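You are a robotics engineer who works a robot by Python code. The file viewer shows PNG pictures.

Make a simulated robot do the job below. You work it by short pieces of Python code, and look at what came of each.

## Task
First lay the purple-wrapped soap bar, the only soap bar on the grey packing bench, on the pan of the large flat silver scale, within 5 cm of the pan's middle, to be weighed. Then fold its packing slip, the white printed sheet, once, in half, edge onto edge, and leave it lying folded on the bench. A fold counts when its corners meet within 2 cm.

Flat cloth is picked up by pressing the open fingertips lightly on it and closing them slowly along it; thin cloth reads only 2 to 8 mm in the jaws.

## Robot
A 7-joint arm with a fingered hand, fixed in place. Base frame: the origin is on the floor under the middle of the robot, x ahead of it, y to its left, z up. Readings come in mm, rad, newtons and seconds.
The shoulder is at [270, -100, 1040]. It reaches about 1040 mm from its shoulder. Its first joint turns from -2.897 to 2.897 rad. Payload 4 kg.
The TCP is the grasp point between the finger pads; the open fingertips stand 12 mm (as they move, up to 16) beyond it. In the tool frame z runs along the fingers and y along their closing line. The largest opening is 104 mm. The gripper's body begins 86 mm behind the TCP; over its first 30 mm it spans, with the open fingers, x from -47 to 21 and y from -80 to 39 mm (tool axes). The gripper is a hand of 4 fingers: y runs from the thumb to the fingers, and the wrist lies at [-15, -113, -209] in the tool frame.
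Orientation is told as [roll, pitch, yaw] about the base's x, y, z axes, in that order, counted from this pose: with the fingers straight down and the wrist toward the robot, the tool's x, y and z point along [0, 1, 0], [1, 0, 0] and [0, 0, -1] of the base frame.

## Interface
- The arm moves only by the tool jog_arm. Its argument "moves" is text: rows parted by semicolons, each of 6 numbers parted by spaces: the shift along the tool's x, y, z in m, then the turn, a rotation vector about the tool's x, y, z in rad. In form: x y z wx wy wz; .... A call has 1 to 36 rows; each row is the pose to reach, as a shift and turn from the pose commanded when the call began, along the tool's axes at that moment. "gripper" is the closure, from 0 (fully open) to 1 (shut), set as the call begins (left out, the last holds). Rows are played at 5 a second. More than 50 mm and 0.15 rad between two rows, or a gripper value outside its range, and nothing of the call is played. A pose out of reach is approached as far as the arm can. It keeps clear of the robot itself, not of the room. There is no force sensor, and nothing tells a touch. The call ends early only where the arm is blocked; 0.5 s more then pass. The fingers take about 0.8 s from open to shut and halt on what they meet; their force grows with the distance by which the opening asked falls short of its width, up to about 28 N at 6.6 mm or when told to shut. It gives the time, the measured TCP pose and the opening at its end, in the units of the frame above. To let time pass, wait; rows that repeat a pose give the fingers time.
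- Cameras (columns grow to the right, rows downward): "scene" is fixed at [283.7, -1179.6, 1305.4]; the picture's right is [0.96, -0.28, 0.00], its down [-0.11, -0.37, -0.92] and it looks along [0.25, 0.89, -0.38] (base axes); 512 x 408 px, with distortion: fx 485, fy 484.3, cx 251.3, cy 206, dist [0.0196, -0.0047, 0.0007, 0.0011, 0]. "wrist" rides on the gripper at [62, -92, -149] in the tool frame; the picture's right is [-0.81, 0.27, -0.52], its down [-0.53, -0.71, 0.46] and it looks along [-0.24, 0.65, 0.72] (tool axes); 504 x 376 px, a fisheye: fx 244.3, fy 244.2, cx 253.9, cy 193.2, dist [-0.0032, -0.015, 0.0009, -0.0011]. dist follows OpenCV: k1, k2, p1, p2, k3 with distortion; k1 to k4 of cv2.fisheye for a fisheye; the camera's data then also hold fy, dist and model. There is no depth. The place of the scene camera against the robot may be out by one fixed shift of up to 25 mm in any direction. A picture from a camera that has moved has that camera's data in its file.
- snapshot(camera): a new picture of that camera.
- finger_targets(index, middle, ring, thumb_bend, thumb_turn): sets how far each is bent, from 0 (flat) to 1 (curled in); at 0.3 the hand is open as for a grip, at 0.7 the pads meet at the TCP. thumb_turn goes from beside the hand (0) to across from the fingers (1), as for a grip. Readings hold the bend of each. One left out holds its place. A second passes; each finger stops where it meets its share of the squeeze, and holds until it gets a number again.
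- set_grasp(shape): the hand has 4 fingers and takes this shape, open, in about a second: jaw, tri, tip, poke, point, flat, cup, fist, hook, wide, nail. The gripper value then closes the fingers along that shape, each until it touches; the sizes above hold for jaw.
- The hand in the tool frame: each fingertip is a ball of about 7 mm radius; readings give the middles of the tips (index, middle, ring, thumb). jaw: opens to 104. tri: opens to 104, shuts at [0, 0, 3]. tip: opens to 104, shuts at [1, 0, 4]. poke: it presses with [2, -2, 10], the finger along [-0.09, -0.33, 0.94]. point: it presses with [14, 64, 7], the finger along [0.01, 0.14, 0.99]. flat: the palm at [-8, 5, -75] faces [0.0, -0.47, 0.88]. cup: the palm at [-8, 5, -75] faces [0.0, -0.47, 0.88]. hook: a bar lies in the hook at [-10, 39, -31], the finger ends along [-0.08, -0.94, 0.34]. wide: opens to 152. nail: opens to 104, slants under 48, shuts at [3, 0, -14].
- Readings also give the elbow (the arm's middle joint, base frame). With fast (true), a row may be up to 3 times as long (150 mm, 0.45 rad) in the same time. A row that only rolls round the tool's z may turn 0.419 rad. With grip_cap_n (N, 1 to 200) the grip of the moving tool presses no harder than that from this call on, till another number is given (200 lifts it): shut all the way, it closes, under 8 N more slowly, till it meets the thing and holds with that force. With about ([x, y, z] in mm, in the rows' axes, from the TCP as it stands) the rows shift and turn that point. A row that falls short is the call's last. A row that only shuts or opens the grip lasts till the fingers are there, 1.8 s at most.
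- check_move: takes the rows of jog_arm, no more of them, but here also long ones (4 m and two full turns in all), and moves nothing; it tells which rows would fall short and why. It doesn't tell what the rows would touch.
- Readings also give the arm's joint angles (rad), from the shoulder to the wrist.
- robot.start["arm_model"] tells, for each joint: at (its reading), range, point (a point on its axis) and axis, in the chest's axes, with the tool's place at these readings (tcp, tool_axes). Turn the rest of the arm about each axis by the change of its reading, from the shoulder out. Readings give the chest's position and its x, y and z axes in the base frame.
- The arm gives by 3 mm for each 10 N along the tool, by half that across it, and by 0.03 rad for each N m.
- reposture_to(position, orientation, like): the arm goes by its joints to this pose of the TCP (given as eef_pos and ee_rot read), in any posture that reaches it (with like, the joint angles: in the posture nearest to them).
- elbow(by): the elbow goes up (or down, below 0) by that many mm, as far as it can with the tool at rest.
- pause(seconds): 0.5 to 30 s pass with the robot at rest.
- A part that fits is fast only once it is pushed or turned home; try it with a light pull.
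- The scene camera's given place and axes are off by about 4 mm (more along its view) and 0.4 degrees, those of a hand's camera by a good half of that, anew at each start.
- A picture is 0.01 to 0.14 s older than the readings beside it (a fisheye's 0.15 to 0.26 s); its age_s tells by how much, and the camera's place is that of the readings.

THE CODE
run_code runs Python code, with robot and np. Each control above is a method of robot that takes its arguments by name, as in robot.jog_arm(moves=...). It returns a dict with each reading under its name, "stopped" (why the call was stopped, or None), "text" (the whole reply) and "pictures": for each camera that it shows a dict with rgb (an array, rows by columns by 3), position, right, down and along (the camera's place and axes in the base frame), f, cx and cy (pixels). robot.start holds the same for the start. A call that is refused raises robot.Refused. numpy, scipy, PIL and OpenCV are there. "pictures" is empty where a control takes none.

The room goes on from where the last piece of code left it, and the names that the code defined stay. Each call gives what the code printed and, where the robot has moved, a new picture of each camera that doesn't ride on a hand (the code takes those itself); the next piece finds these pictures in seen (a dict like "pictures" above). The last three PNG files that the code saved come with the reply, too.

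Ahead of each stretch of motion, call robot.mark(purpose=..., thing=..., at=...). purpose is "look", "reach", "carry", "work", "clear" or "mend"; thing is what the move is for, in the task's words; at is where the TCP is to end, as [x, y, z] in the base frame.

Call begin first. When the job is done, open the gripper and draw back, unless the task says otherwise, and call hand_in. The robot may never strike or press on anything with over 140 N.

Request:
begin()

```text
The code runs in /workdir/runs/start0.
t: 0.0
eef_pos: [185.6, -514.2, 1079.4]
ee_rot: [0.002, 0.001, 0.001]
width: 103.6
shape: jaw
bend: [0.3, 0.3, 0.3, 0.3, 0.97]
fingertips: [[6.2, 57.6, 3.4], [-11.1, 59.1, 3.4], [-28.7, 59.4, -0.2], [-0.6, -58.7, 2.5]]
joint angles: [2.007, 0.208, -0.002, 1.897, 0.59, 1.382, -2.224]
elbow: [216.8, -214.1, 1449.6]
chest position: [270.2, -2.1, 1039.6]
chest axes: [[1.0, 0.0, -0.0011], [0.0, 1.0, 0.0017], [0.0011, -0.0017, 1.0]]
at 0 s; pictures: scene
```

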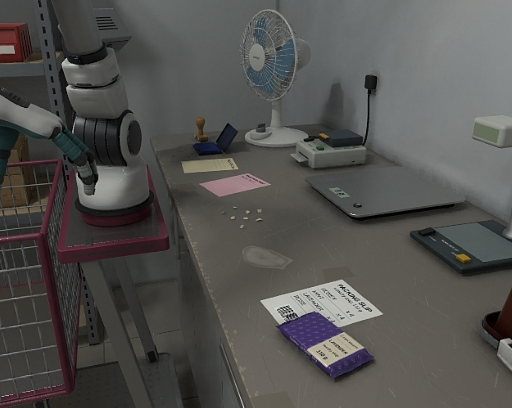

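```python
import numpy as np, cv2, json
from PIL import Image
s=robot.start
for k,v in s.items():
    if k!='pictures': print(k, v)
for c,p in s['pictures'].items():
    print(c,{k:v for k,v in p.items() if k!='rgb'})
sc=robot.snapshot(camera='scene')['pictures']['scene']
w=robot.snapshot(camera='wrist')['pictures']['wrist']
print({k:v for k,v in w.items() if k!='rgb'})
Image.fromarray(sc['rgb']).resize((1536,1224),Image.LANCZOS).save('sc0.png')
Image.fromarray(w['rgb']).resize((1008,752),Image.LANCZOS).save('w0.png')
```

```text
stopped None
text t: 0.0
eef_pos: [185.6, -514.2, 1079.4]
ee_rot: [0.002, 0.001, 0.001]
width: 103.6
shape: jaw
bend: [0.3, 0.3, 0.3, 0.3, 0.97]
fingertips: [[6.2, 57.6, 3.4], [-11.1, 59.1, 3.4], [-28.7, 59.4, -0.2], [-0.6, -58.7, 2.5]]
joint angles: [2.007, 0.208, -0.002, 1.897, 0.59, 1.382, -2.224]
elbow: [216.8, -214.1, 1449.6]
chest position: [270.2, -2.1, 1039.6]
chest axes: [[1.0, 0.0, -0.0011], [0.0, 1.0, 0.0017], [0.0011, -0.0017, 1.0]]
t 0.0
eef_pos [185.6, -514.2, 1079.4]
ee_rot [0.002, 0.001, 0.001]
width 103.6
shape jaw
bend [0.3, 0.3, 0.3, 0.3, 0.97]
fingertips [[6.2, 57.6, 3.4], [-11.1, 59.1, 3.4], [-28.7, 59.4, -0.2], [-0.6, -58.7, 2.5]]
joint angles [2.007, 0.208, -0.002, 1.897, 0.59, 1.382, -2.224]
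elbow [216.8, -214.1, 1449.6]
chest position [270.2, -2.1, 1039.6]
chest axes [[1.0, 0.0, -0.0011], [0.0, 1.0, 0.0017], [0.0011, -0.0017, 1.0]]
arm_model {'at': [2.00643, 0.20752, -0.00122, 1.89647, 0.58905, 1.38282, -2.22425], 'range': [[-2.86234, 2.86234], [-1.46608, 2.05949], [-2.56563, 2.56563], [0.03491, 2.56563], [-2.86234, 2.86234], [-2.00713, 2.00713], [-3.00197, 3.00197]], 'point': [[-1.0, -98.5, -142.9], [-1.1, -98.3, 1.1], [-12.3, -121.8, 125.6], [-55.0, -212.3, 407.9], [-107.4, -324.6, 381.4], [-200.5, -524.4, 251.7], [-158.3, -524.5, 195.9]], 'axis': [[0.0011, -0.0017, -1.0], [0.9066, -0.422, 0.0017], [-0.088, -0.1851, 0.9788], [0.9061, -0.4231, 0.0015], [-0.3639, -0.7812, -0.5073], [0.6335, -0.6069, 0.48], [0.6027, -0.0019, -0.7979]], 'slides': [False, False, False, False, False, False, False], 'tcp': [-86.8, -509.9, 42.6], 'tool_axes': [[0.0, 1.0, -0.0024], [1.0, 0.0, 0.0011], [0.0011, -0.0024, -1.0]]}
scene {'position': array([  283.7, -1179.6,  1305.4]), 'right': array([ 0.9613, -0.2756,  0.    ]), 'down': array([-0.106 , -0.3697, -0.9231]), 'along': array([ 0.2544,  0.8873, -0.3846]), 'f': 485.0, 'cx': 251.3, 'cy': 206.0, 'fy': 484.3, 'dist': array([ 0.0196, -0.0047,  0.0007,  0.0011,  0.    ]), 'model': 'radial', 'age_s': 0.076}
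wrist {'position': array([  93.3, -452.4, 1227.3]), 'right': array([ 0.2749, -0.8108,  0.5167]), 'down': array([-0.7145, -0.5319, -0.4546]), 'along': array([ 0.6434, -0.2443, -0.7255]), 'f': 244.3, 'cx': 253.9, 'cy': 193.2, 'fy': 244.2, 'dist': array([-0.0032, -0.015 ,  0.0009, -0.0011]), 'model': 'fisheye', 'age_s': 0.219}
{'position': array([  93.3, -452.4, 1227.3]), 'right': array([ 0.2749, -0.8108,  0.5167]), 'down': array([-0.7145, -0.5319, -0.4546]), 'along': array([ 0.6434, -0.2443, -0.7255]), 'f': 244.3, 'cx': 253.9, 'cy': 193.2, 'fy': 244.2, 'dist': array([-0.0032, -0.015 ,  0.0009, -0.0011]), 'model': 'fisheye', 'age_s': 0.219}
at 0 s; pictures: sc0.png, w0.png
```

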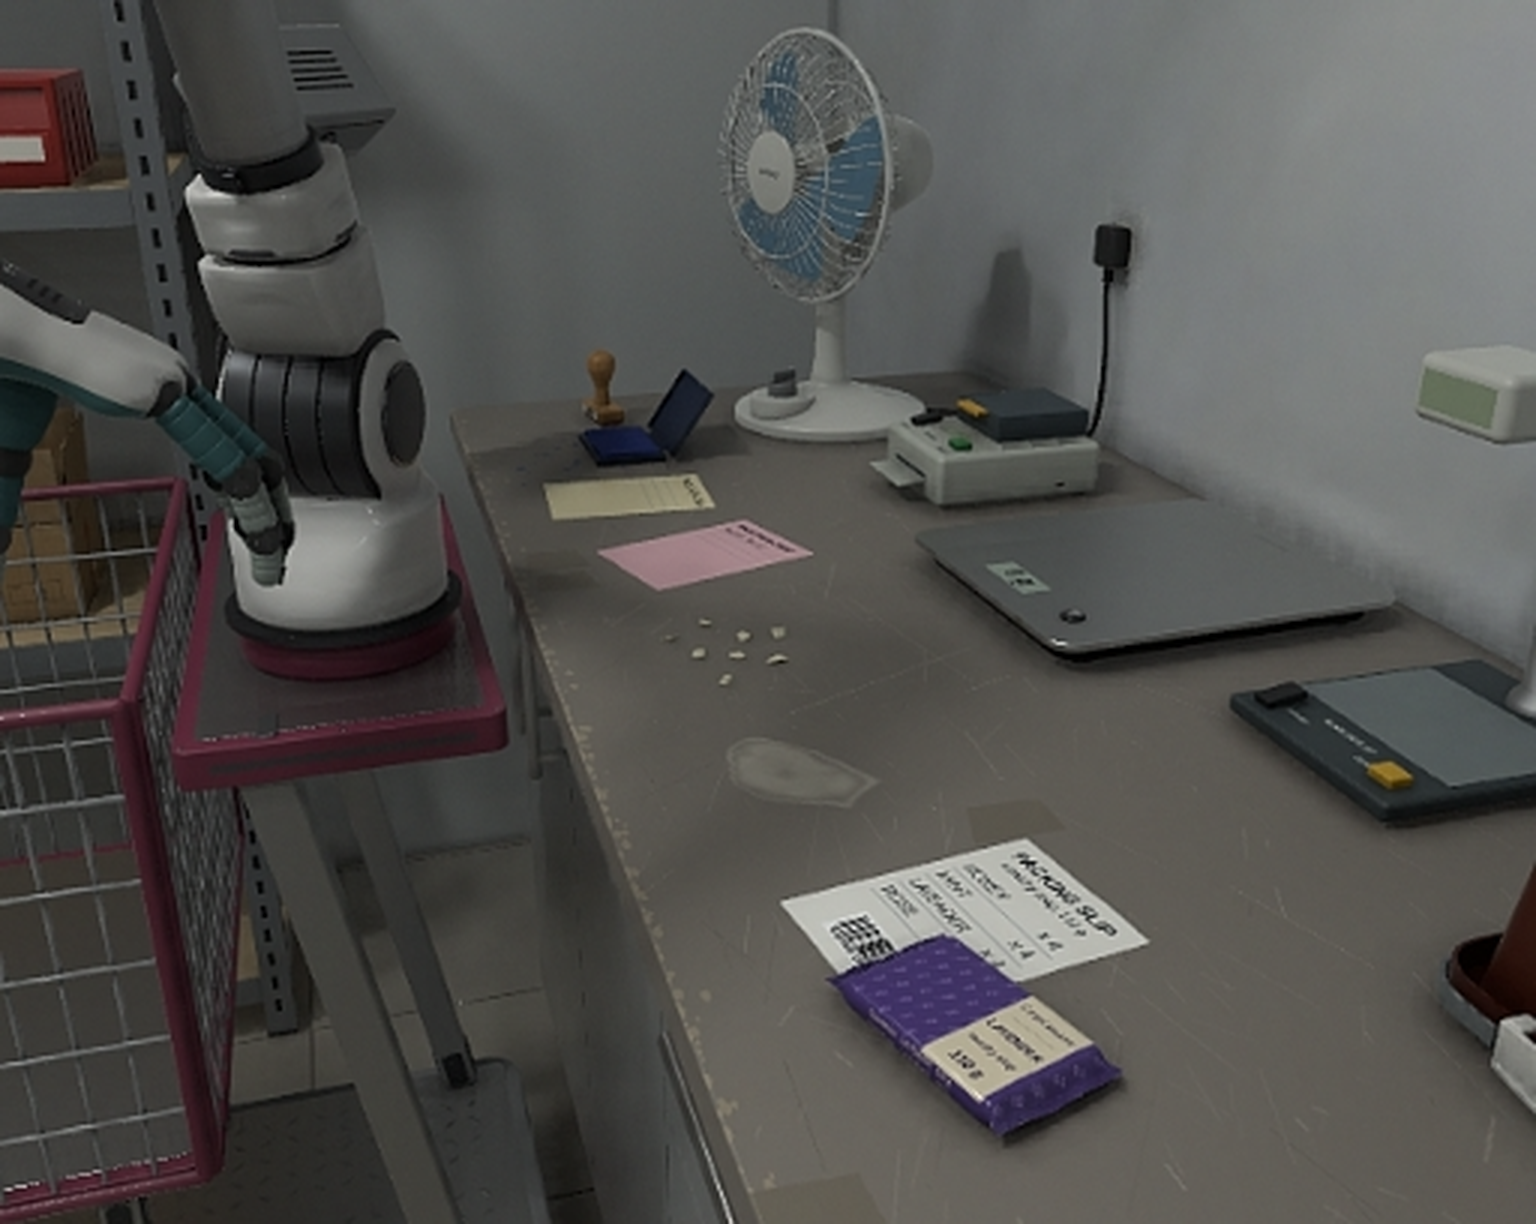

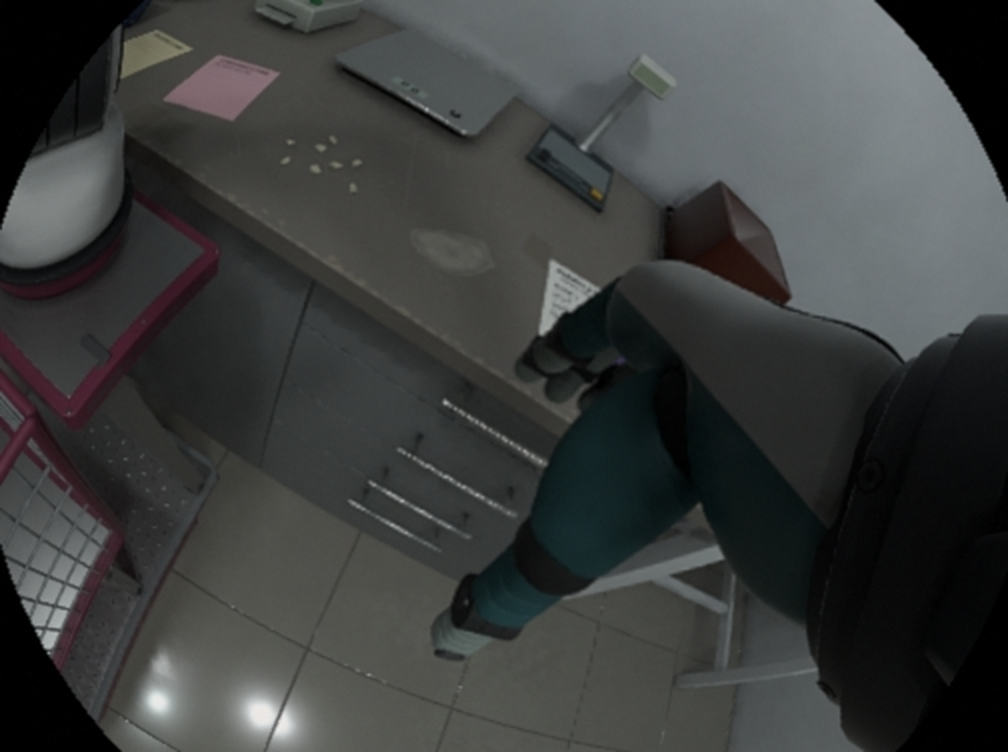

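```python
from scipy.spatial.transform import Rotation as Rot
def Kmat(p): return np.array([[p['f'],0,p['cx']],[0,p['fy'],p['cy']],[0,0,1.]])
def Rcam(p): return np.stack([p['right'],p['down'],p['along']],1)
def ray(p,u,v):
    pt=np.array([[[u,v]]],float)
    if p['model']=='fisheye':
        x=(u-p['cx'])/p['f']; y=(v-p['cy'])/p['fy']; rd=np.hypot(x,y); k=p['dist']; th=rd
        for _ in range(30): th=rd/(1+k[0]*th**2+k[1]*th**4+k[2]*th**6+k[3]*th**8)
        d=np.array([np.sin(th)*x/max(rd,1e-9),np.sin(th)*y/max(rd,1e-9),np.cos(th)])
    else:
        n=cv2.undistortPoints(pt,Kmat(p),np.array(p['dist'],float))[0,0]; d=np.array([n[0],n[1],1.])
    d=Rcam(p)@d; return d/np.linalg.norm(d)
def proj(p,P):
    P=np.atleast_2d(np.array(P,float)); C=(P-p['position'])@Rcam(p)
    if p['model']=='fisheye':
        r=np.hypot(C[:,0],C[:,1]); th=np.arctan2(r,C[:,2]); k=p['dist']
        td=th*(1+k[0]*th**2+k[1]*th**4+k[2]*th**6+k[3]*th**8)
        return np.stack([p['cx']+p['f']*td*C[:,0]/np.maximum(r,1e-9),p['cy']+p['fy']*td*C[:,1]/np.maximum(r,1e-9)],1)
    return cv2.projectPoints(C,np.zeros(3),np.zeros(3),Kmat(p),np.array(p['dist'],float))[0][:,0]
def onz(p,u,v,z):
    d=ray(p,u,v); return p['position']+d*(z-p['position'][2])/d[2]
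def tri(obs):
    A=np.zeros((3,3));b=np.zeros(3)
    for p,u,v in obs:
        d=ray(p,u,v);M=np.eye(3)-np.outer(d,d);A+=M;b+=M@p['position']
    X=np.linalg.solve(A,b)
    res=[np.linalg.norm(np.cross(X-p['position'],ray(p,u,v))) for p,u,v in obs]
    return X.round(1),np.round(res,1)
def crop(p,box,s,name,grid=10,gain=1.0):
    x0,y0,x1,y1=box
    im=np.clip(p['rgb'][y0:y1,x0:x1].astype(float)*gain,0,255).astype(np.uint8)
    im=cv2.resize(im,None,fx=s,fy=s,interpolation=cv2.INTER_CUBIC)
    if grid:
        for x in range((x0//grid+1)*grid,x1,grid):
            X=int((x-x0+.5)*s); cv2.line(im,(X,0),(X,8),(255,255,0),1); cv2.putText(im,str(x),(X-12,20),0,0.35,(255,255,0),1)
        for y in range((y0//grid+1)*grid,y1,grid):
            Y=int((y-y0+.5)*s); cv2.line(im,(0,Y),(8,Y),(255,255,0),1); cv2.putText(im,str(y),(10,Y+4),0,0.35,(255,255,0),1)
    Image.fromarray(im).save(name)
def s3(x,y): return ((x+.5)/3-.5,(y+.5)/3-.5)
def w2(x,y): return ((x+.5)/2-.5,(y+.5)/2-.5)
pairs={'pink1':((597,551),(164,98)),'pink2':((745,519),(217,55)),'pink3':((813,553),(280,72)),'pink4':((659,589),(232,121)),
'slipfar':((1029,839),(552,260)),'btn':((1072,616),(456,114)),'yel':((1389,773),(597,195)),'crumb':((726,680),(353,188)),'disp':((1017,577),(411,89))}
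for k,(a,b) in pairs.items():
    print(k,tri([(sc,*s3(*a)),(w,*w2(*b))]))
crop(sc,(250,265,400,390),8,'c1.png')
crop(sc,(295,150,480,235),7,'c2.png')
```

```text
pink1 (array([472.6, -43.2, 891.1]), array([0.9, 0.9]))
pink2 (array([613.7,   5. , 888.3]), array([1.3, 1.3]))
pink3 (array([644.7, -96.4, 889.8]), array([0., 0.]))
pink4 (array([ 503.3, -140.1,  888.5]), array([0.9, 0.9]))
slipfar (array([ 616.6, -560. ,  888.5]), array([0.4, 0.4]))
btn (array([ 757. , -334.2,  914.1]), array([0.6, 0.6]))
yel (array([ 823.9, -582.8,  909.9]), array([0.9, 0.9]))
crumb (array([ 510.3, -318.6,  889.8]), array([0., 0.]))
disp (array([ 751.7, -256.2,  914.1]), array([1.8, 1.8]))
at 0 s; pictures: c1.png, c2.png
```

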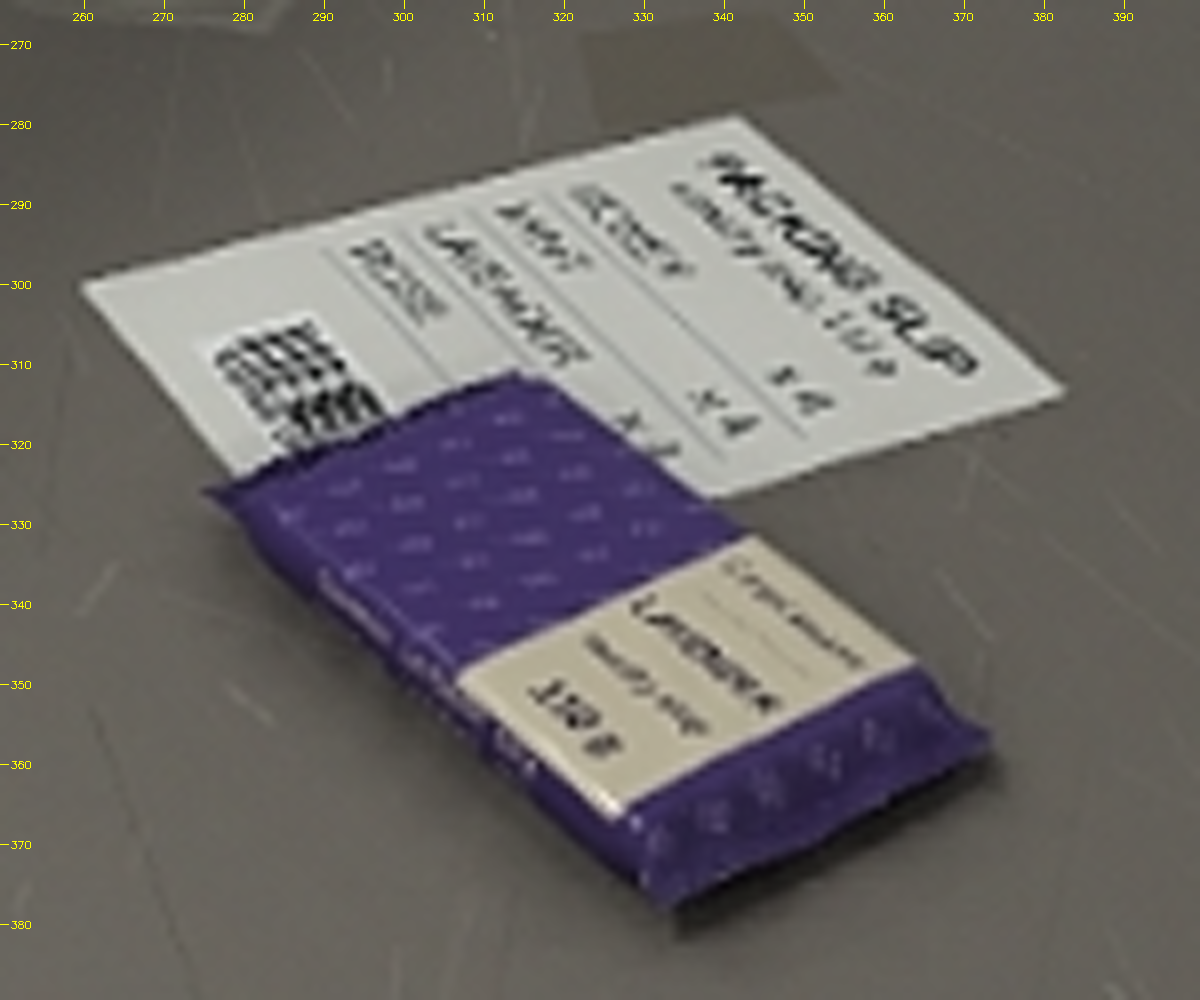

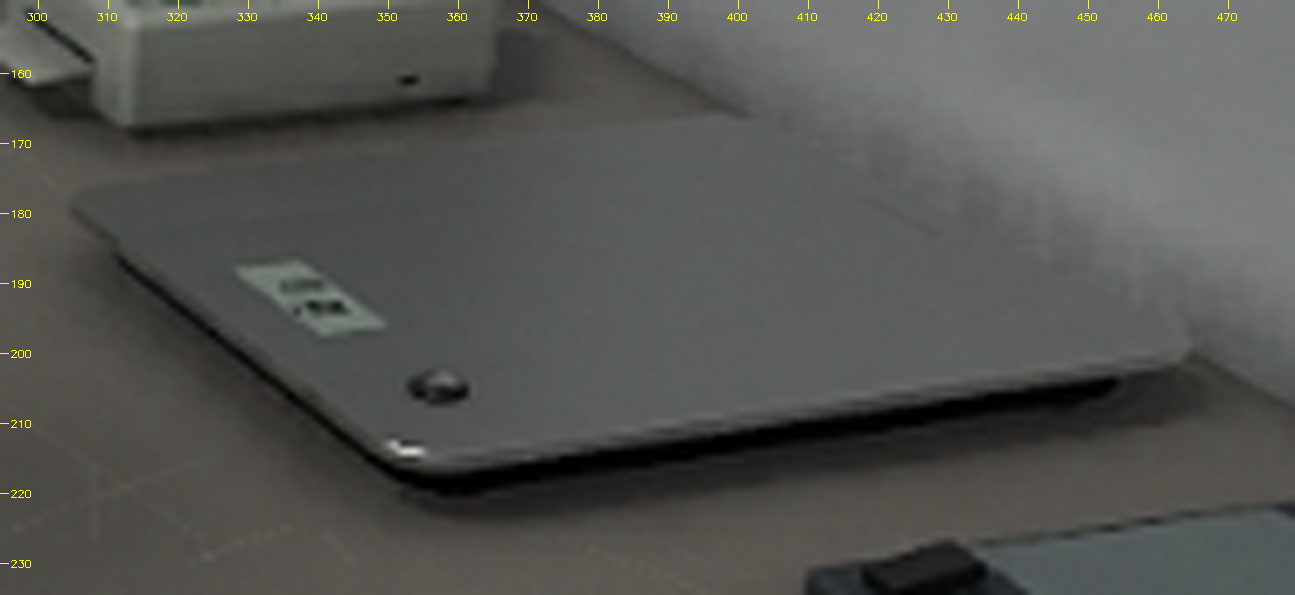

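```python
Z=889
def c8(x,y): return (250+(x+.5)/8-.5,265+(y+.5)/8-.5)
def c7(x,y): return (295+(x+.5)/7-.5,150+(y+.5)/7-.5)
for n,q in dict(A=(78,285),B=(738,114),C=(1070,393),e1=(715,499),e2=(232,478)).items(): print('slip',n,onz(sc,*c8(*q),Z).round(1))
for n,q in dict(a=(200,490),b=(520,370),c=(995,738),d=(668,910)).items(): print('soap',n,onz(sc,*c8(*q),Z+9).round(1))
for n,q in dict(a=(457,675),b=(755,535),c=(918,665),d=(615,815)).items(): print('label',n,onz(sc,*c8(*q),Z+17).round(1))
for n,q in dict(a=(62,195),b=(742,110),c=(1205,350),d=(410,468)).items(): print('pan',n,onz(sc,*c7(*q),913).round(1))
for n,q in dict(a=(453,412),b=(560,700),c=(750,1210)).items(): print('edge',n,onz(sc,*s3(*q),Z).round(1))
R0=np.array([[0,1,0],[1,0,0],[0,0,-1.]]).T
def Rtool(rot): return Rot.from_euler('xyz',rot).as_matrix()@R0
def tips(r): return np.array(r['eef_pos'])+np.array(r['fingertips'])@Rtool(r['ee_rot']).T
T=tips(s);print(T,proj(sc,T),proj(w,T))
def mark(p,pts,box,sca,name,gain=1.3):
    x0,y0,x1,y1=box
    im=np.clip(p['rgb'][y0:y1,x0:x1].astype(float)*gain,0,255).astype(np.uint8)
    im=cv2.resize(im,None,fx=sca,fy=sca,interpolation=cv2.INTER_CUBIC)
    for u,v in proj(p,pts): cv2.circle(im,(int((u-x0+.5)*sca),int((v-y0+.5)*sca)),3,(255,0,0),-1)
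    Image.fromarray(im).save(name)
mark(sc,T,(0,120,130,220),8,'c1.png',1.6)
mark(w,T,(190,140,340,350),5,'c2.png',2)
crop(w,(150,0,360,120),6,'c3.png',gain=1.5)
```

```text
slip A [ 468.  -580.8  889. ]
slip B [ 616.1 -558.3  889. ]
slip C [ 631.2 -663.2  889. ]
slip e1 [ 555.6 -674.3  889. ]
slip e2 [ 476.6 -645.7  889. ]
soap a [ 466.1 -658.9  898. ]
soap b [ 532.5 -641.3  898. ]
soap c [ 565.2 -752.5  898. ]
soap d [ 500.2 -773.1  898. ]
label a [ 486.1 -724.9  906. ]
label b [ 546.6 -705.6  906. ]
label c [ 556.6 -742.3  906. ]
label d [ 496.8 -760.8  906. ]
pan a [ 716.2 -134.3  913. ]
pan b [ 997.  -114.4  913. ]
pan c [1001.1 -367.5  913. ]
pan d [ 723.9 -382.4  913. ]
edge a [399.  460.8 889. ]
edge b [ 398.  -316.7  889. ]
edge c [ 397.9 -774.3  889. ]
[[ 243.19034802 -507.93561893 1075.9548085 ]
 [ 244.70761189 -525.23407572 1075.91870854]
 [ 245.02878354 -542.84092815 1079.48319958]
 [ 126.89815251 -514.85370097 1076.95750624]] [[ 89.8948853  182.85256326]
 [ 90.82281775 186.93899417]
 [ 90.49715909 188.84140248]
 [ -3.46475627 192.17421439]] [[262.81940215 183.48218531]
 [278.19819542 192.52689446]
 [295.1045696  200.54297164]
 [226.65588916 311.80484862]]
at 0 s; pictures: c1.png, c2.png, c3.png
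```

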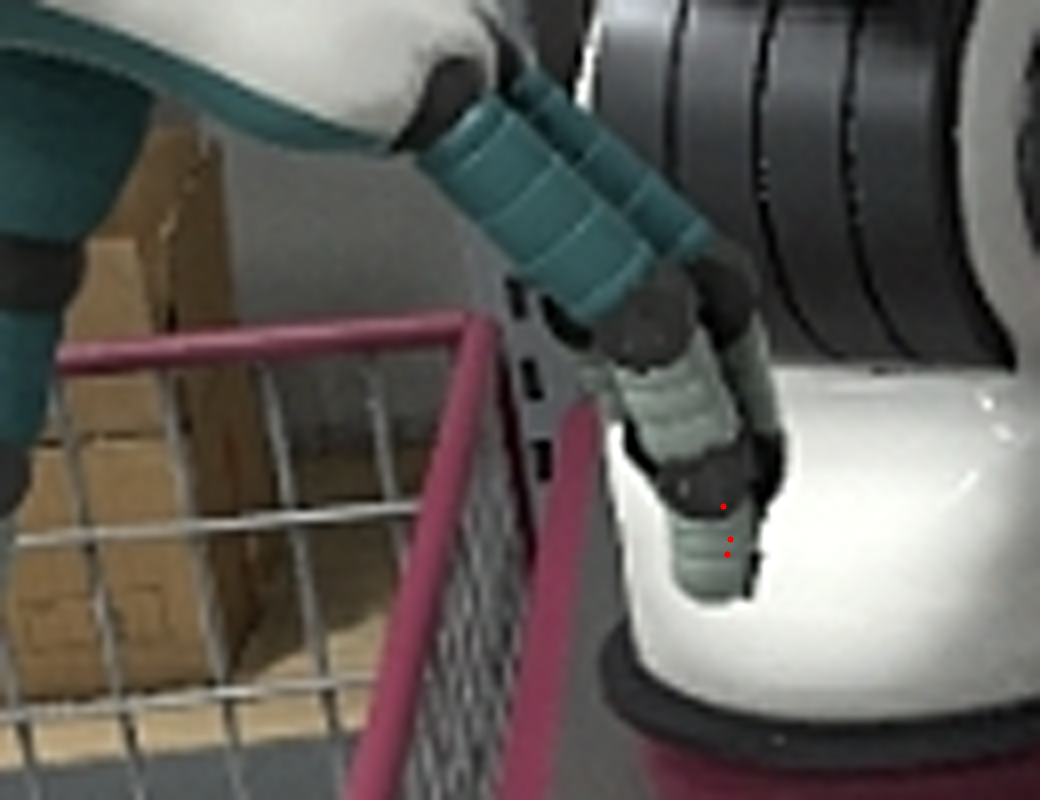

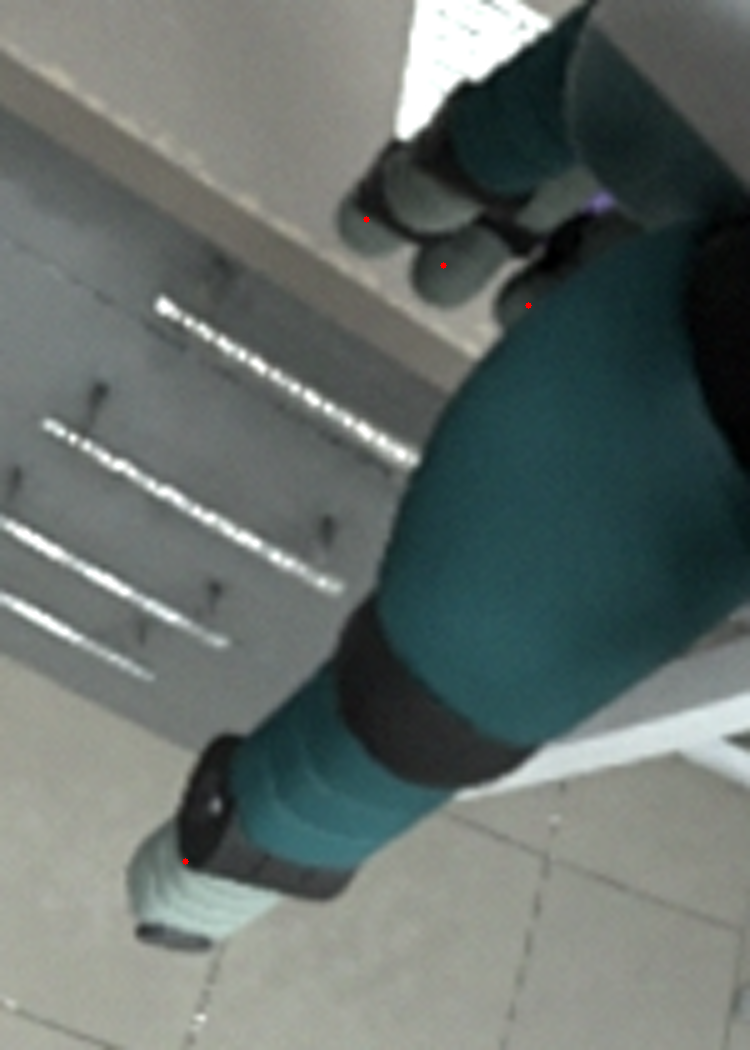

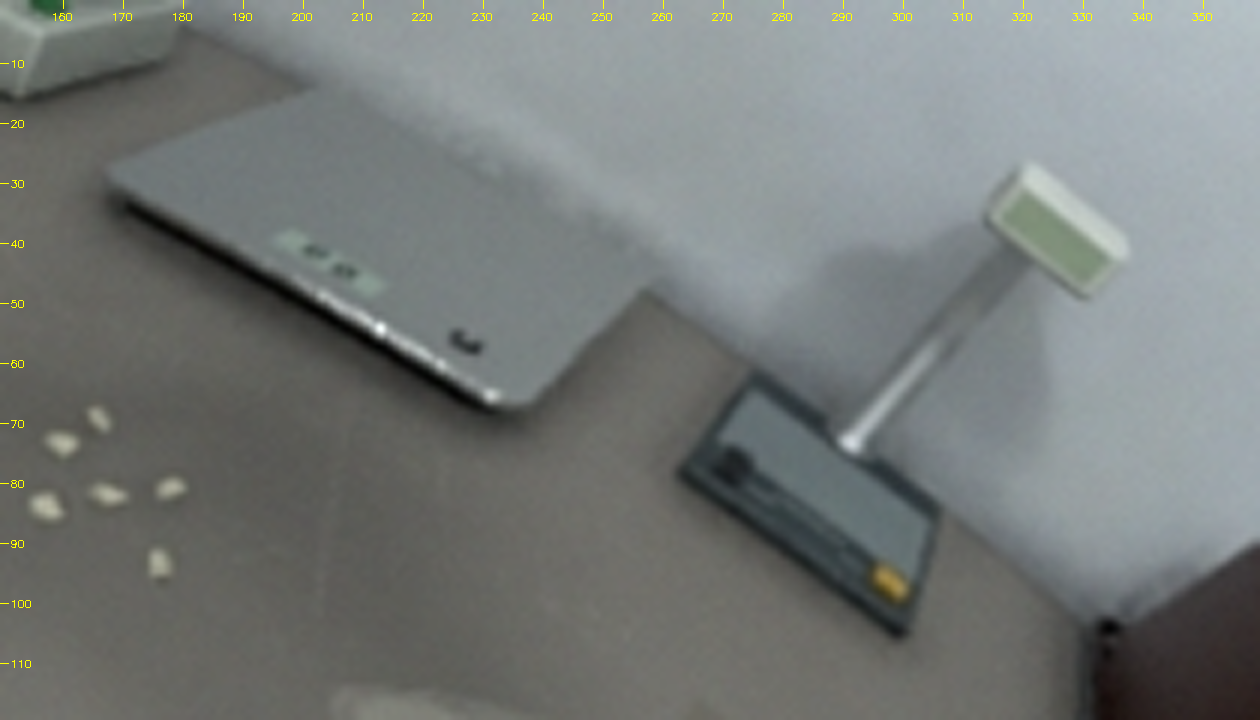

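```python
from scipy.spatial.transform import Slerp
from scipy.interpolate import CubicSpline, PchipInterpolator
CMD={'p':np.array(s['eef_pos'],float),'R':Rtool(s['ee_rot'])}
def Rypr(yaw=0,pitch=0,roll=0): return Rtool(np.radians([roll,pitch,yaw]))
def rows_of(poses):
    p0,Rc=CMD['p'],CMD['R']; out=[]
    for p,R in poses:
        d=Rc.T@(np.array(p,float)-p0)/1000; wv=Rot.from_matrix(Rc.T@R).as_rotvec()
        out.append(' '.join('%.5f'%v for v in list(d)+list(wv)))
    return '; '.join(out)
LOG=[]
def show(r):
    print({k:r.get(k) for k in ('t','eef_pos','ee_rot','width','bend','stopped')}); print(' tips',tips(r).round(1).tolist(),'\n q',r.get('joint angles'),'cmd',CMD['p'].round(1))
def play(poses,quiet=False,**kw):
    r=robot.jog_arm(moves=rows_of(poses),**kw)
    if r['stopped'] is None:
        CMD['p']=np.array(poses[-1][0],float); CMD['R']=poses[-1][1]
    else:
        print('STOPPED',r['text']); CMD['p']=np.array(r['eef_pos'],float); CMD['R']=Rtool(r['ee_rot'])
    LOG.append(r)
    if not quiet: show(r)
    return r
def path(way,step=40,rstep=0.12,nmin=2,start=None):
    """smooth path through waypoints [(p,R)], eased at both ends"""
    st=start or (CMD['p'],CMD['R'])
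    P=np.array([st[0]]+[q[0] for q in way],float); Rs=Rot.from_matrix([st[1]]+[q[1] for q in way])
    seg=np.maximum(np.linalg.norm(np.diff(P,axis=0),axis=1)/step,(Rs[:-1].inv()*Rs[1:]).magnitude()/rstep)+1e-6
    t=np.r_[0,np.cumsum(seg)]
    f=PchipInterpolator(t,P); sl=Slerp(t,Rs)
    n=max(nmin,int(np.ceil(t[-1])))
    while True:
        tt=np.linspace(0,1,400); a=min(0.5,2.0/n)
        v=np.minimum(1,np.minimum(tt,1-tt)/a+0.15); u=np.cumsum(v); u=(u-u[0])/(u[-1]-u[0])
        us=np.clip(np.interp(np.linspace(0,1,n+1),tt,u)*t[-1],0,t[-1])
        Q=f(us); RR=sl(us)
        if np.linalg.norm(np.diff(Q,axis=0),axis=1).max()<=step*1.1 and (RR[:-1].inv()*RR[1:]).magnitude().max()<=rstep*1.1: break
        n+=1
    return [(Q[i],RR[i].as_matrix()) for i in range(1,n+1)]
def check(poses):
    r=robot.check_move(moves=rows_of(poses)); print(r['text'])
def snap(c): return robot.snapshot(camera=c)['pictures'][c]
print('brown',onz(sc,*s3(1445,985),Z),onz(sc,*s3(1500,1090),Z))
Rg=Rypr(16.5)
pp=path([((517,-709,985),Rg)],step=44)
print(len(pp)); check(pp)
robot.mark(purpose='reach',thing='purple-wrapped soap bar',at=[517,-709,900])
r=play(pp)
w1=snap('wrist'); sc1=snap('scene')
crop(w1,(0,0,504,376),2,'w1.png',grid=50,gain=1.3)
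crop(w1,(150,60,370,280),5,'c1.png',gain=1.3)
```

```text
brown [ 744.15919015 -729.6148855   889.        ] [ 716.65294943 -795.37449588  889.        ]
10
every row is in reach
fingertips at the last pose, as now bent (base frame): [[570.0, -686.0, 984.0], [575.0, -702.0, 983.0], [580.0, -718.0, 987.0], [459.0, -724.0, 985.0]]
{'t': 3.3, 'eef_pos': [516.0, -706.5, 986.6], 'ee_rot': [-0.002, -0.003, 0.288], 'width': 103.7, 'bend': [0.3, 0.3, 0.3, 0.3, 0.97], 'stopped': None}
 tips [[569.5, -684.2, 983.4], [575.8, -700.4, 983.4], [581.1, -717.1, 987.0], [459.9, -723.8, 983.9]] 
 q [1.464, 0.731, 0.182, 1.309, 0.569, 1.201, -1.854] cmd [ 517. -709.  985.]
at 3 s; pictures: scene, w1.png, c1.png
```

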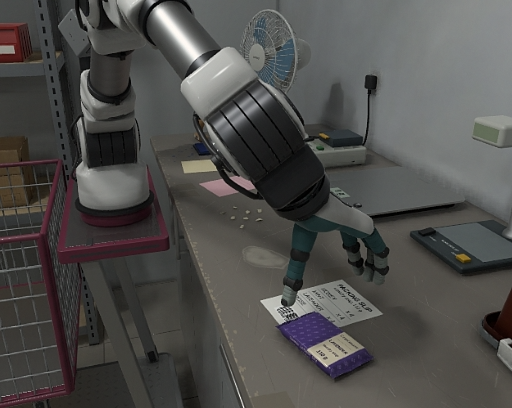

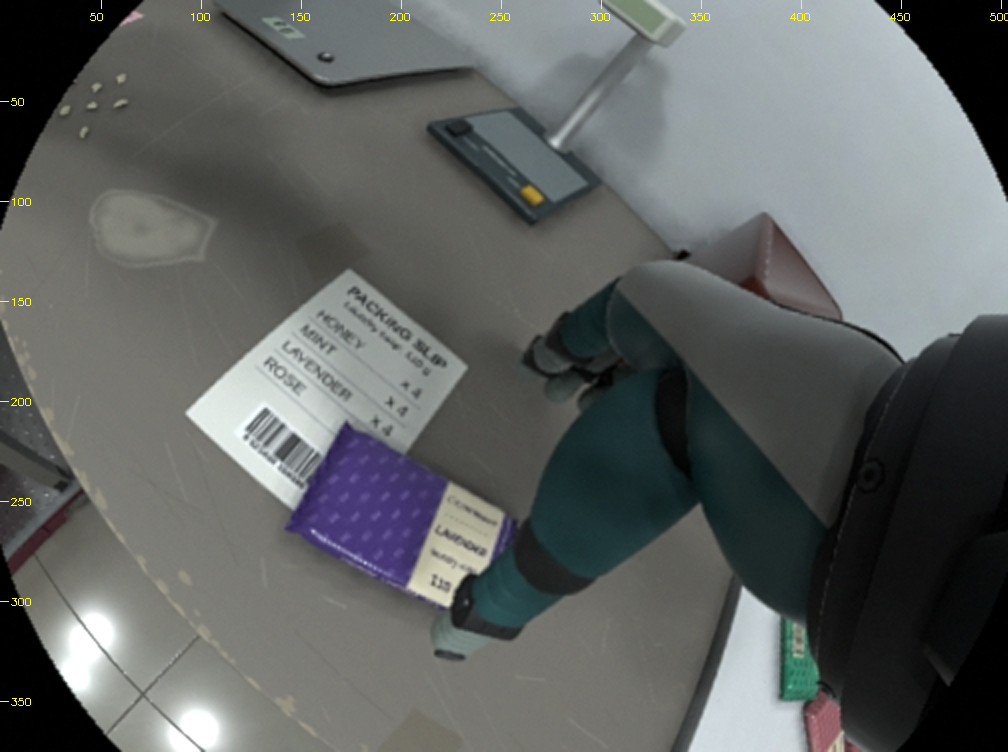

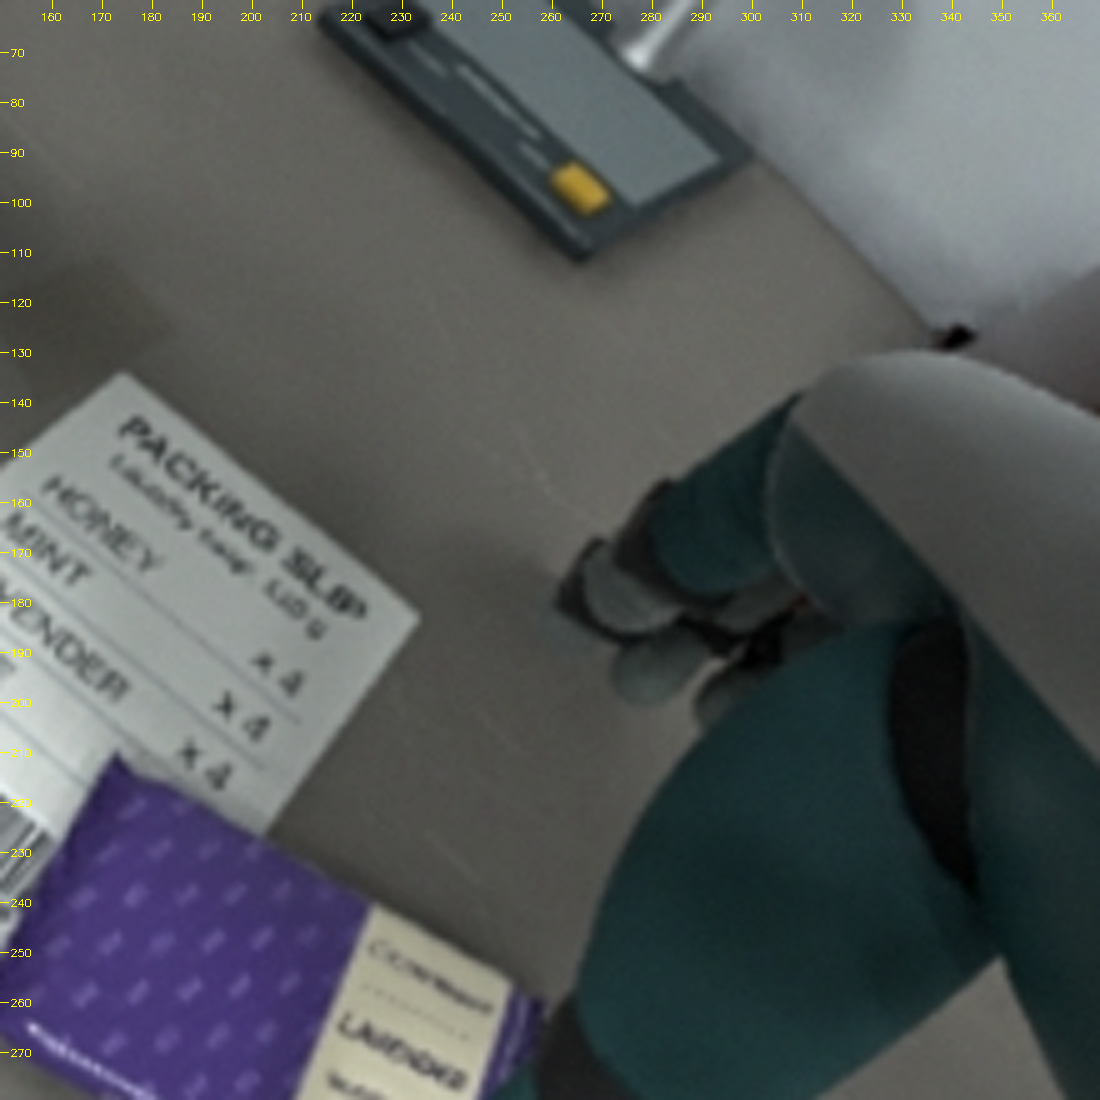

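```python
crop(w1,(80,120,270,315),6,'c1.png',gain=1.2)
print(w1['position'])
obs={'A':(c8(78,285),w2(186,413)),'B':(c8(738,114),(174.3,133.5)),'C':(c8(1070,393),(234,183.3)),
'sa':(c8(200,490),w2(285,529)),'sb':(c8(520,370),(172.8,209.8)),'lb':(c8(755,535),(224,240.7)),'la':(c8(457,675),w2(407,586)),'lc':(c8(918,665),(252,256)),
'btn':(s3(1072,616),w2(326,57)),'yel':(s3(1389,773),(265.5,97)),'crumb':(s3(726,680),w2(84,132))}
for k,(a,b) in obs.items(): print(k,tri([(sc,*a),(w1,*b)]), onz(w1,*b,889).round(1))
print(tri([(w,*w2(552,260)),(w1,174.3,133.5)]),tri([(w,*w2(353,188)),(w1,*w2(84,132))]),tri([(w,*w2(456,114)),(w1,*w2(326,57))]))
r=robot.jog_arm if False else None
T=tips(LOG[-1]); mark(sc1,T,(270,240,400,330),8,'c2.png')
```

```text
[ 409.1 -673.  1136.5]
A (array([ 468.6, -575.4,  885.3]), array([1., 1.])) [ 466.7 -576.7  889. ]
B (array([ 619.3, -552.3,  885. ]), array([0.1, 0.1])) [ 616.1 -554.2  889. ]
C (array([ 632.7, -660.9,  887.2]), array([0., 0.])) [ 631.1 -661.   889. ]
sa (array([ 465.9, -657.5,  896.8]), array([0.7, 0.7])) [ 467.  -656.9  889. ]
sb (array([ 534.3, -636.5,  894.2]), array([0.5, 0.5])) [ 536.4 -635.7  889. ]
lb (array([ 548.9, -700.9,  901.9]), array([0.3, 0.3])) [ 556.3 -702.4  889. ]
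la (array([ 487.7, -720.1,  901.6]), array([0.5, 0.5])) [ 491.3 -722.5  889. ]
lc (array([ 560. , -737.3,  901.6]), array([0.3, 0.3])) [ 568.4 -740.8  889. ]
btn (array([ 763.2, -323.8,  911. ]), array([1., 1.])) [ 799.8 -287.9  889. ]
yel (array([ 829. , -577.5,  907.9]), array([0.6, 0.6])) [ 865.2 -569.2  889. ]
crumb (array([ 514.9, -295.4,  878.8]), array([1.4, 1.4])) [ 509.4 -310.2  889. ]
(array([ 610.1, -557.9,  894. ]), array([1.6, 1.6])) (array([ 506.4, -319.6,  894.2]), array([1.1, 1.1])) (array([ 751.6, -335.1,  917.7]), array([1.6, 1.6]))
at 3 s; pictures: c1.png, c2.png
```

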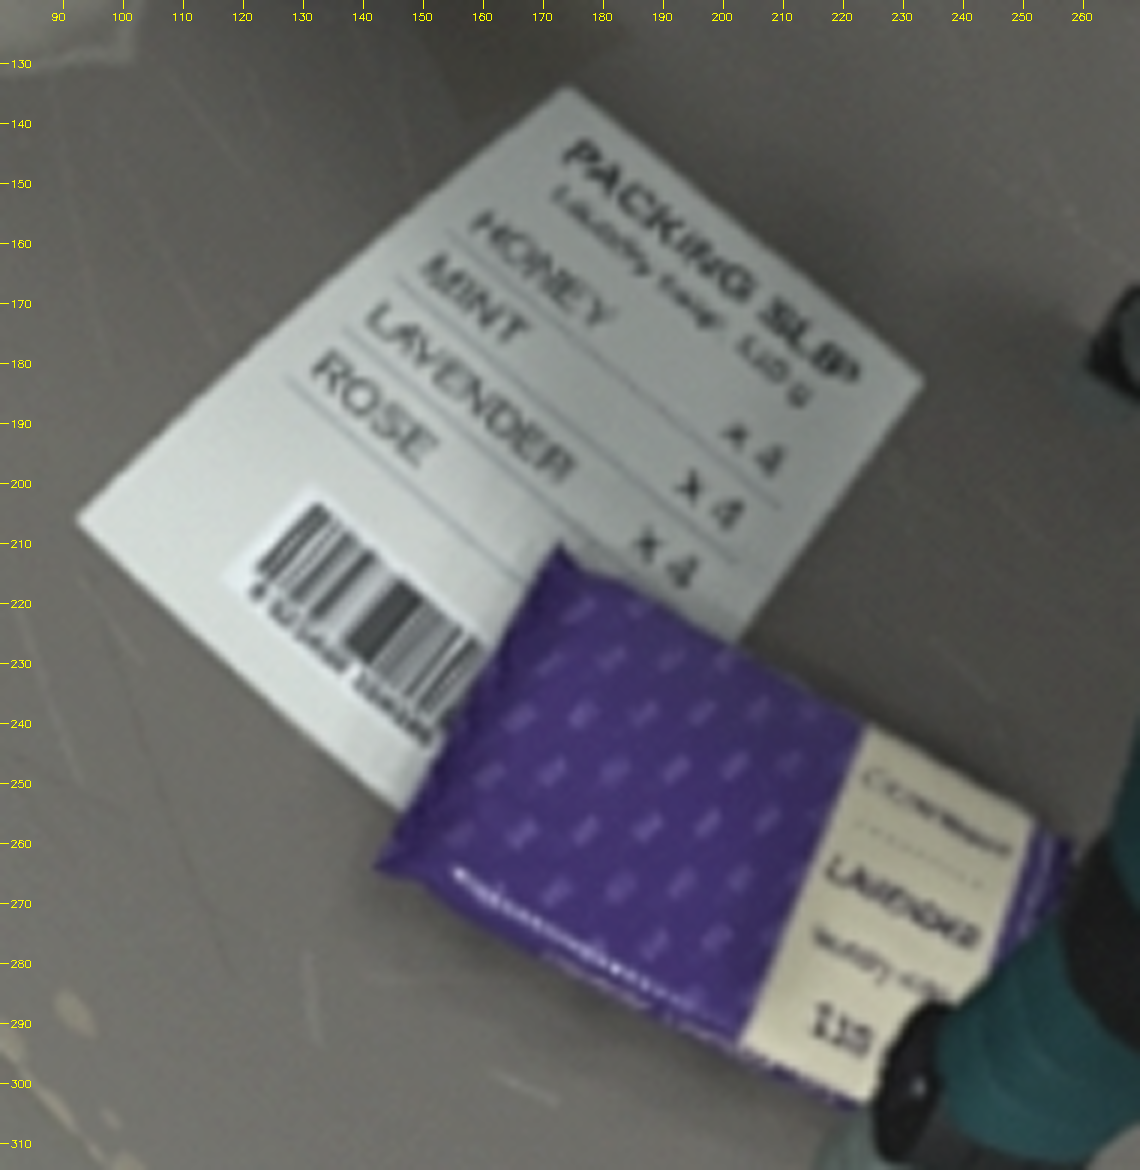

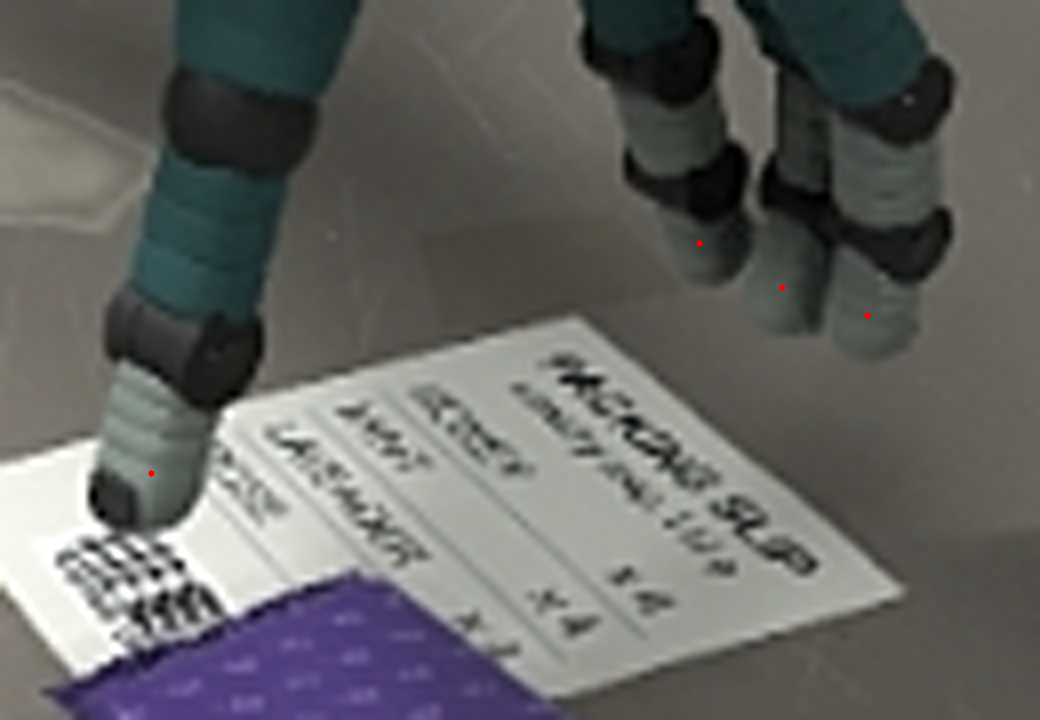

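```python
crop(w,(130,55,200,105),14,'c1.png',gain=1.6,grid=5)
crop(w1,(20,25,90,75),14,'c2.png',gain=1.6,grid=5)
crop(sc,(210,195,280,245),14,'c3.png',gain=1.6,grid=5)
def blobs(p,box,thr=25):
    x0,y0,x1,y1=box; g=p['rgb'][y0:y1,x0:x1].astype(float).mean(2); bg=cv2.medianBlur(g.astype(np.uint8),15).astype(float); d=g-bg
    n,l=cv2.connectedComponents((d>thr*0.5).astype(np.uint8)); out=[]
    for i in range(1,n):
        m=(l==i)
        if d[m].max()<thr: continue
        ys,xs=np.nonzero(m); ww=d[m]; out.append((x0+(xs*ww).sum()/ww.sum(),y0+(ys*ww).sum()/ww.sum()))
    return out
for p,b in ((w,(130,55,200,105)),(w1,(25,28,80,75)),(sc,(210,195,280,245))):
    for q in blobs(p,b,20): print(np.round(q,2),onz(p,*q,892).round(1))
    print()
```

```text
[166.12  69.32] [ 565.6 -250.6  892. ]
[144.77  70.59] [ 518.8 -219.8  892. ]
[159.92  73.39] [ 539.1 -250.7  892. ]
[142.35  79.78] [ 487.  -238.2  892. ]
[167.66  81.89] [ 527.  -282.2  892. ]
[178.01  80.84] [ 551.1 -296.4  892. ]
[157.25  83.97] [ 501.4 -270.4  892. ]
[176.14  93.41] [ 508.3 -318.7  892. ]

[60.07 38.69] [ 565.9 -244.6  892. ]
[37. 40.] [ 522.5 -214.8  892. ]
[47.69 42.9 ] [ 539.1 -244.1  892. ]
[31.7  46.81] [ 506.6 -234.5  892. ]
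[59.7  50.96] [ 551. -290.  892.]
[45.61 52.24] [ 526.3 -276.2  892. ]
[31.95 54.54] [ 500.9 -264.3  892. ]
[41.31 65.39] [ 507.8 -313.   892. ]

[220.43 195.19] [ 505.8 -142.5  892. ]
[234.36 206.85] [ 519.9 -220.2  892. ]
[247.22 211.47] [ 540.2 -253.   892. ]
[258.9  210.25] [ 566.4 -253.5  892. ]
[222.42 212.  ] [ 488.1 -241.   892. ]
[232.32 217.18] [ 502.  -273.6  892. ]
[245.1  217.71] [ 527.1 -283.7  892. ]
[258.42 218.94] [ 552.1 -297.4  892. ]
[241.36 225.99] [ 509.  -321.2  892. ]
at 3 s; pictures: c1.png, c2.png, c3.png
```

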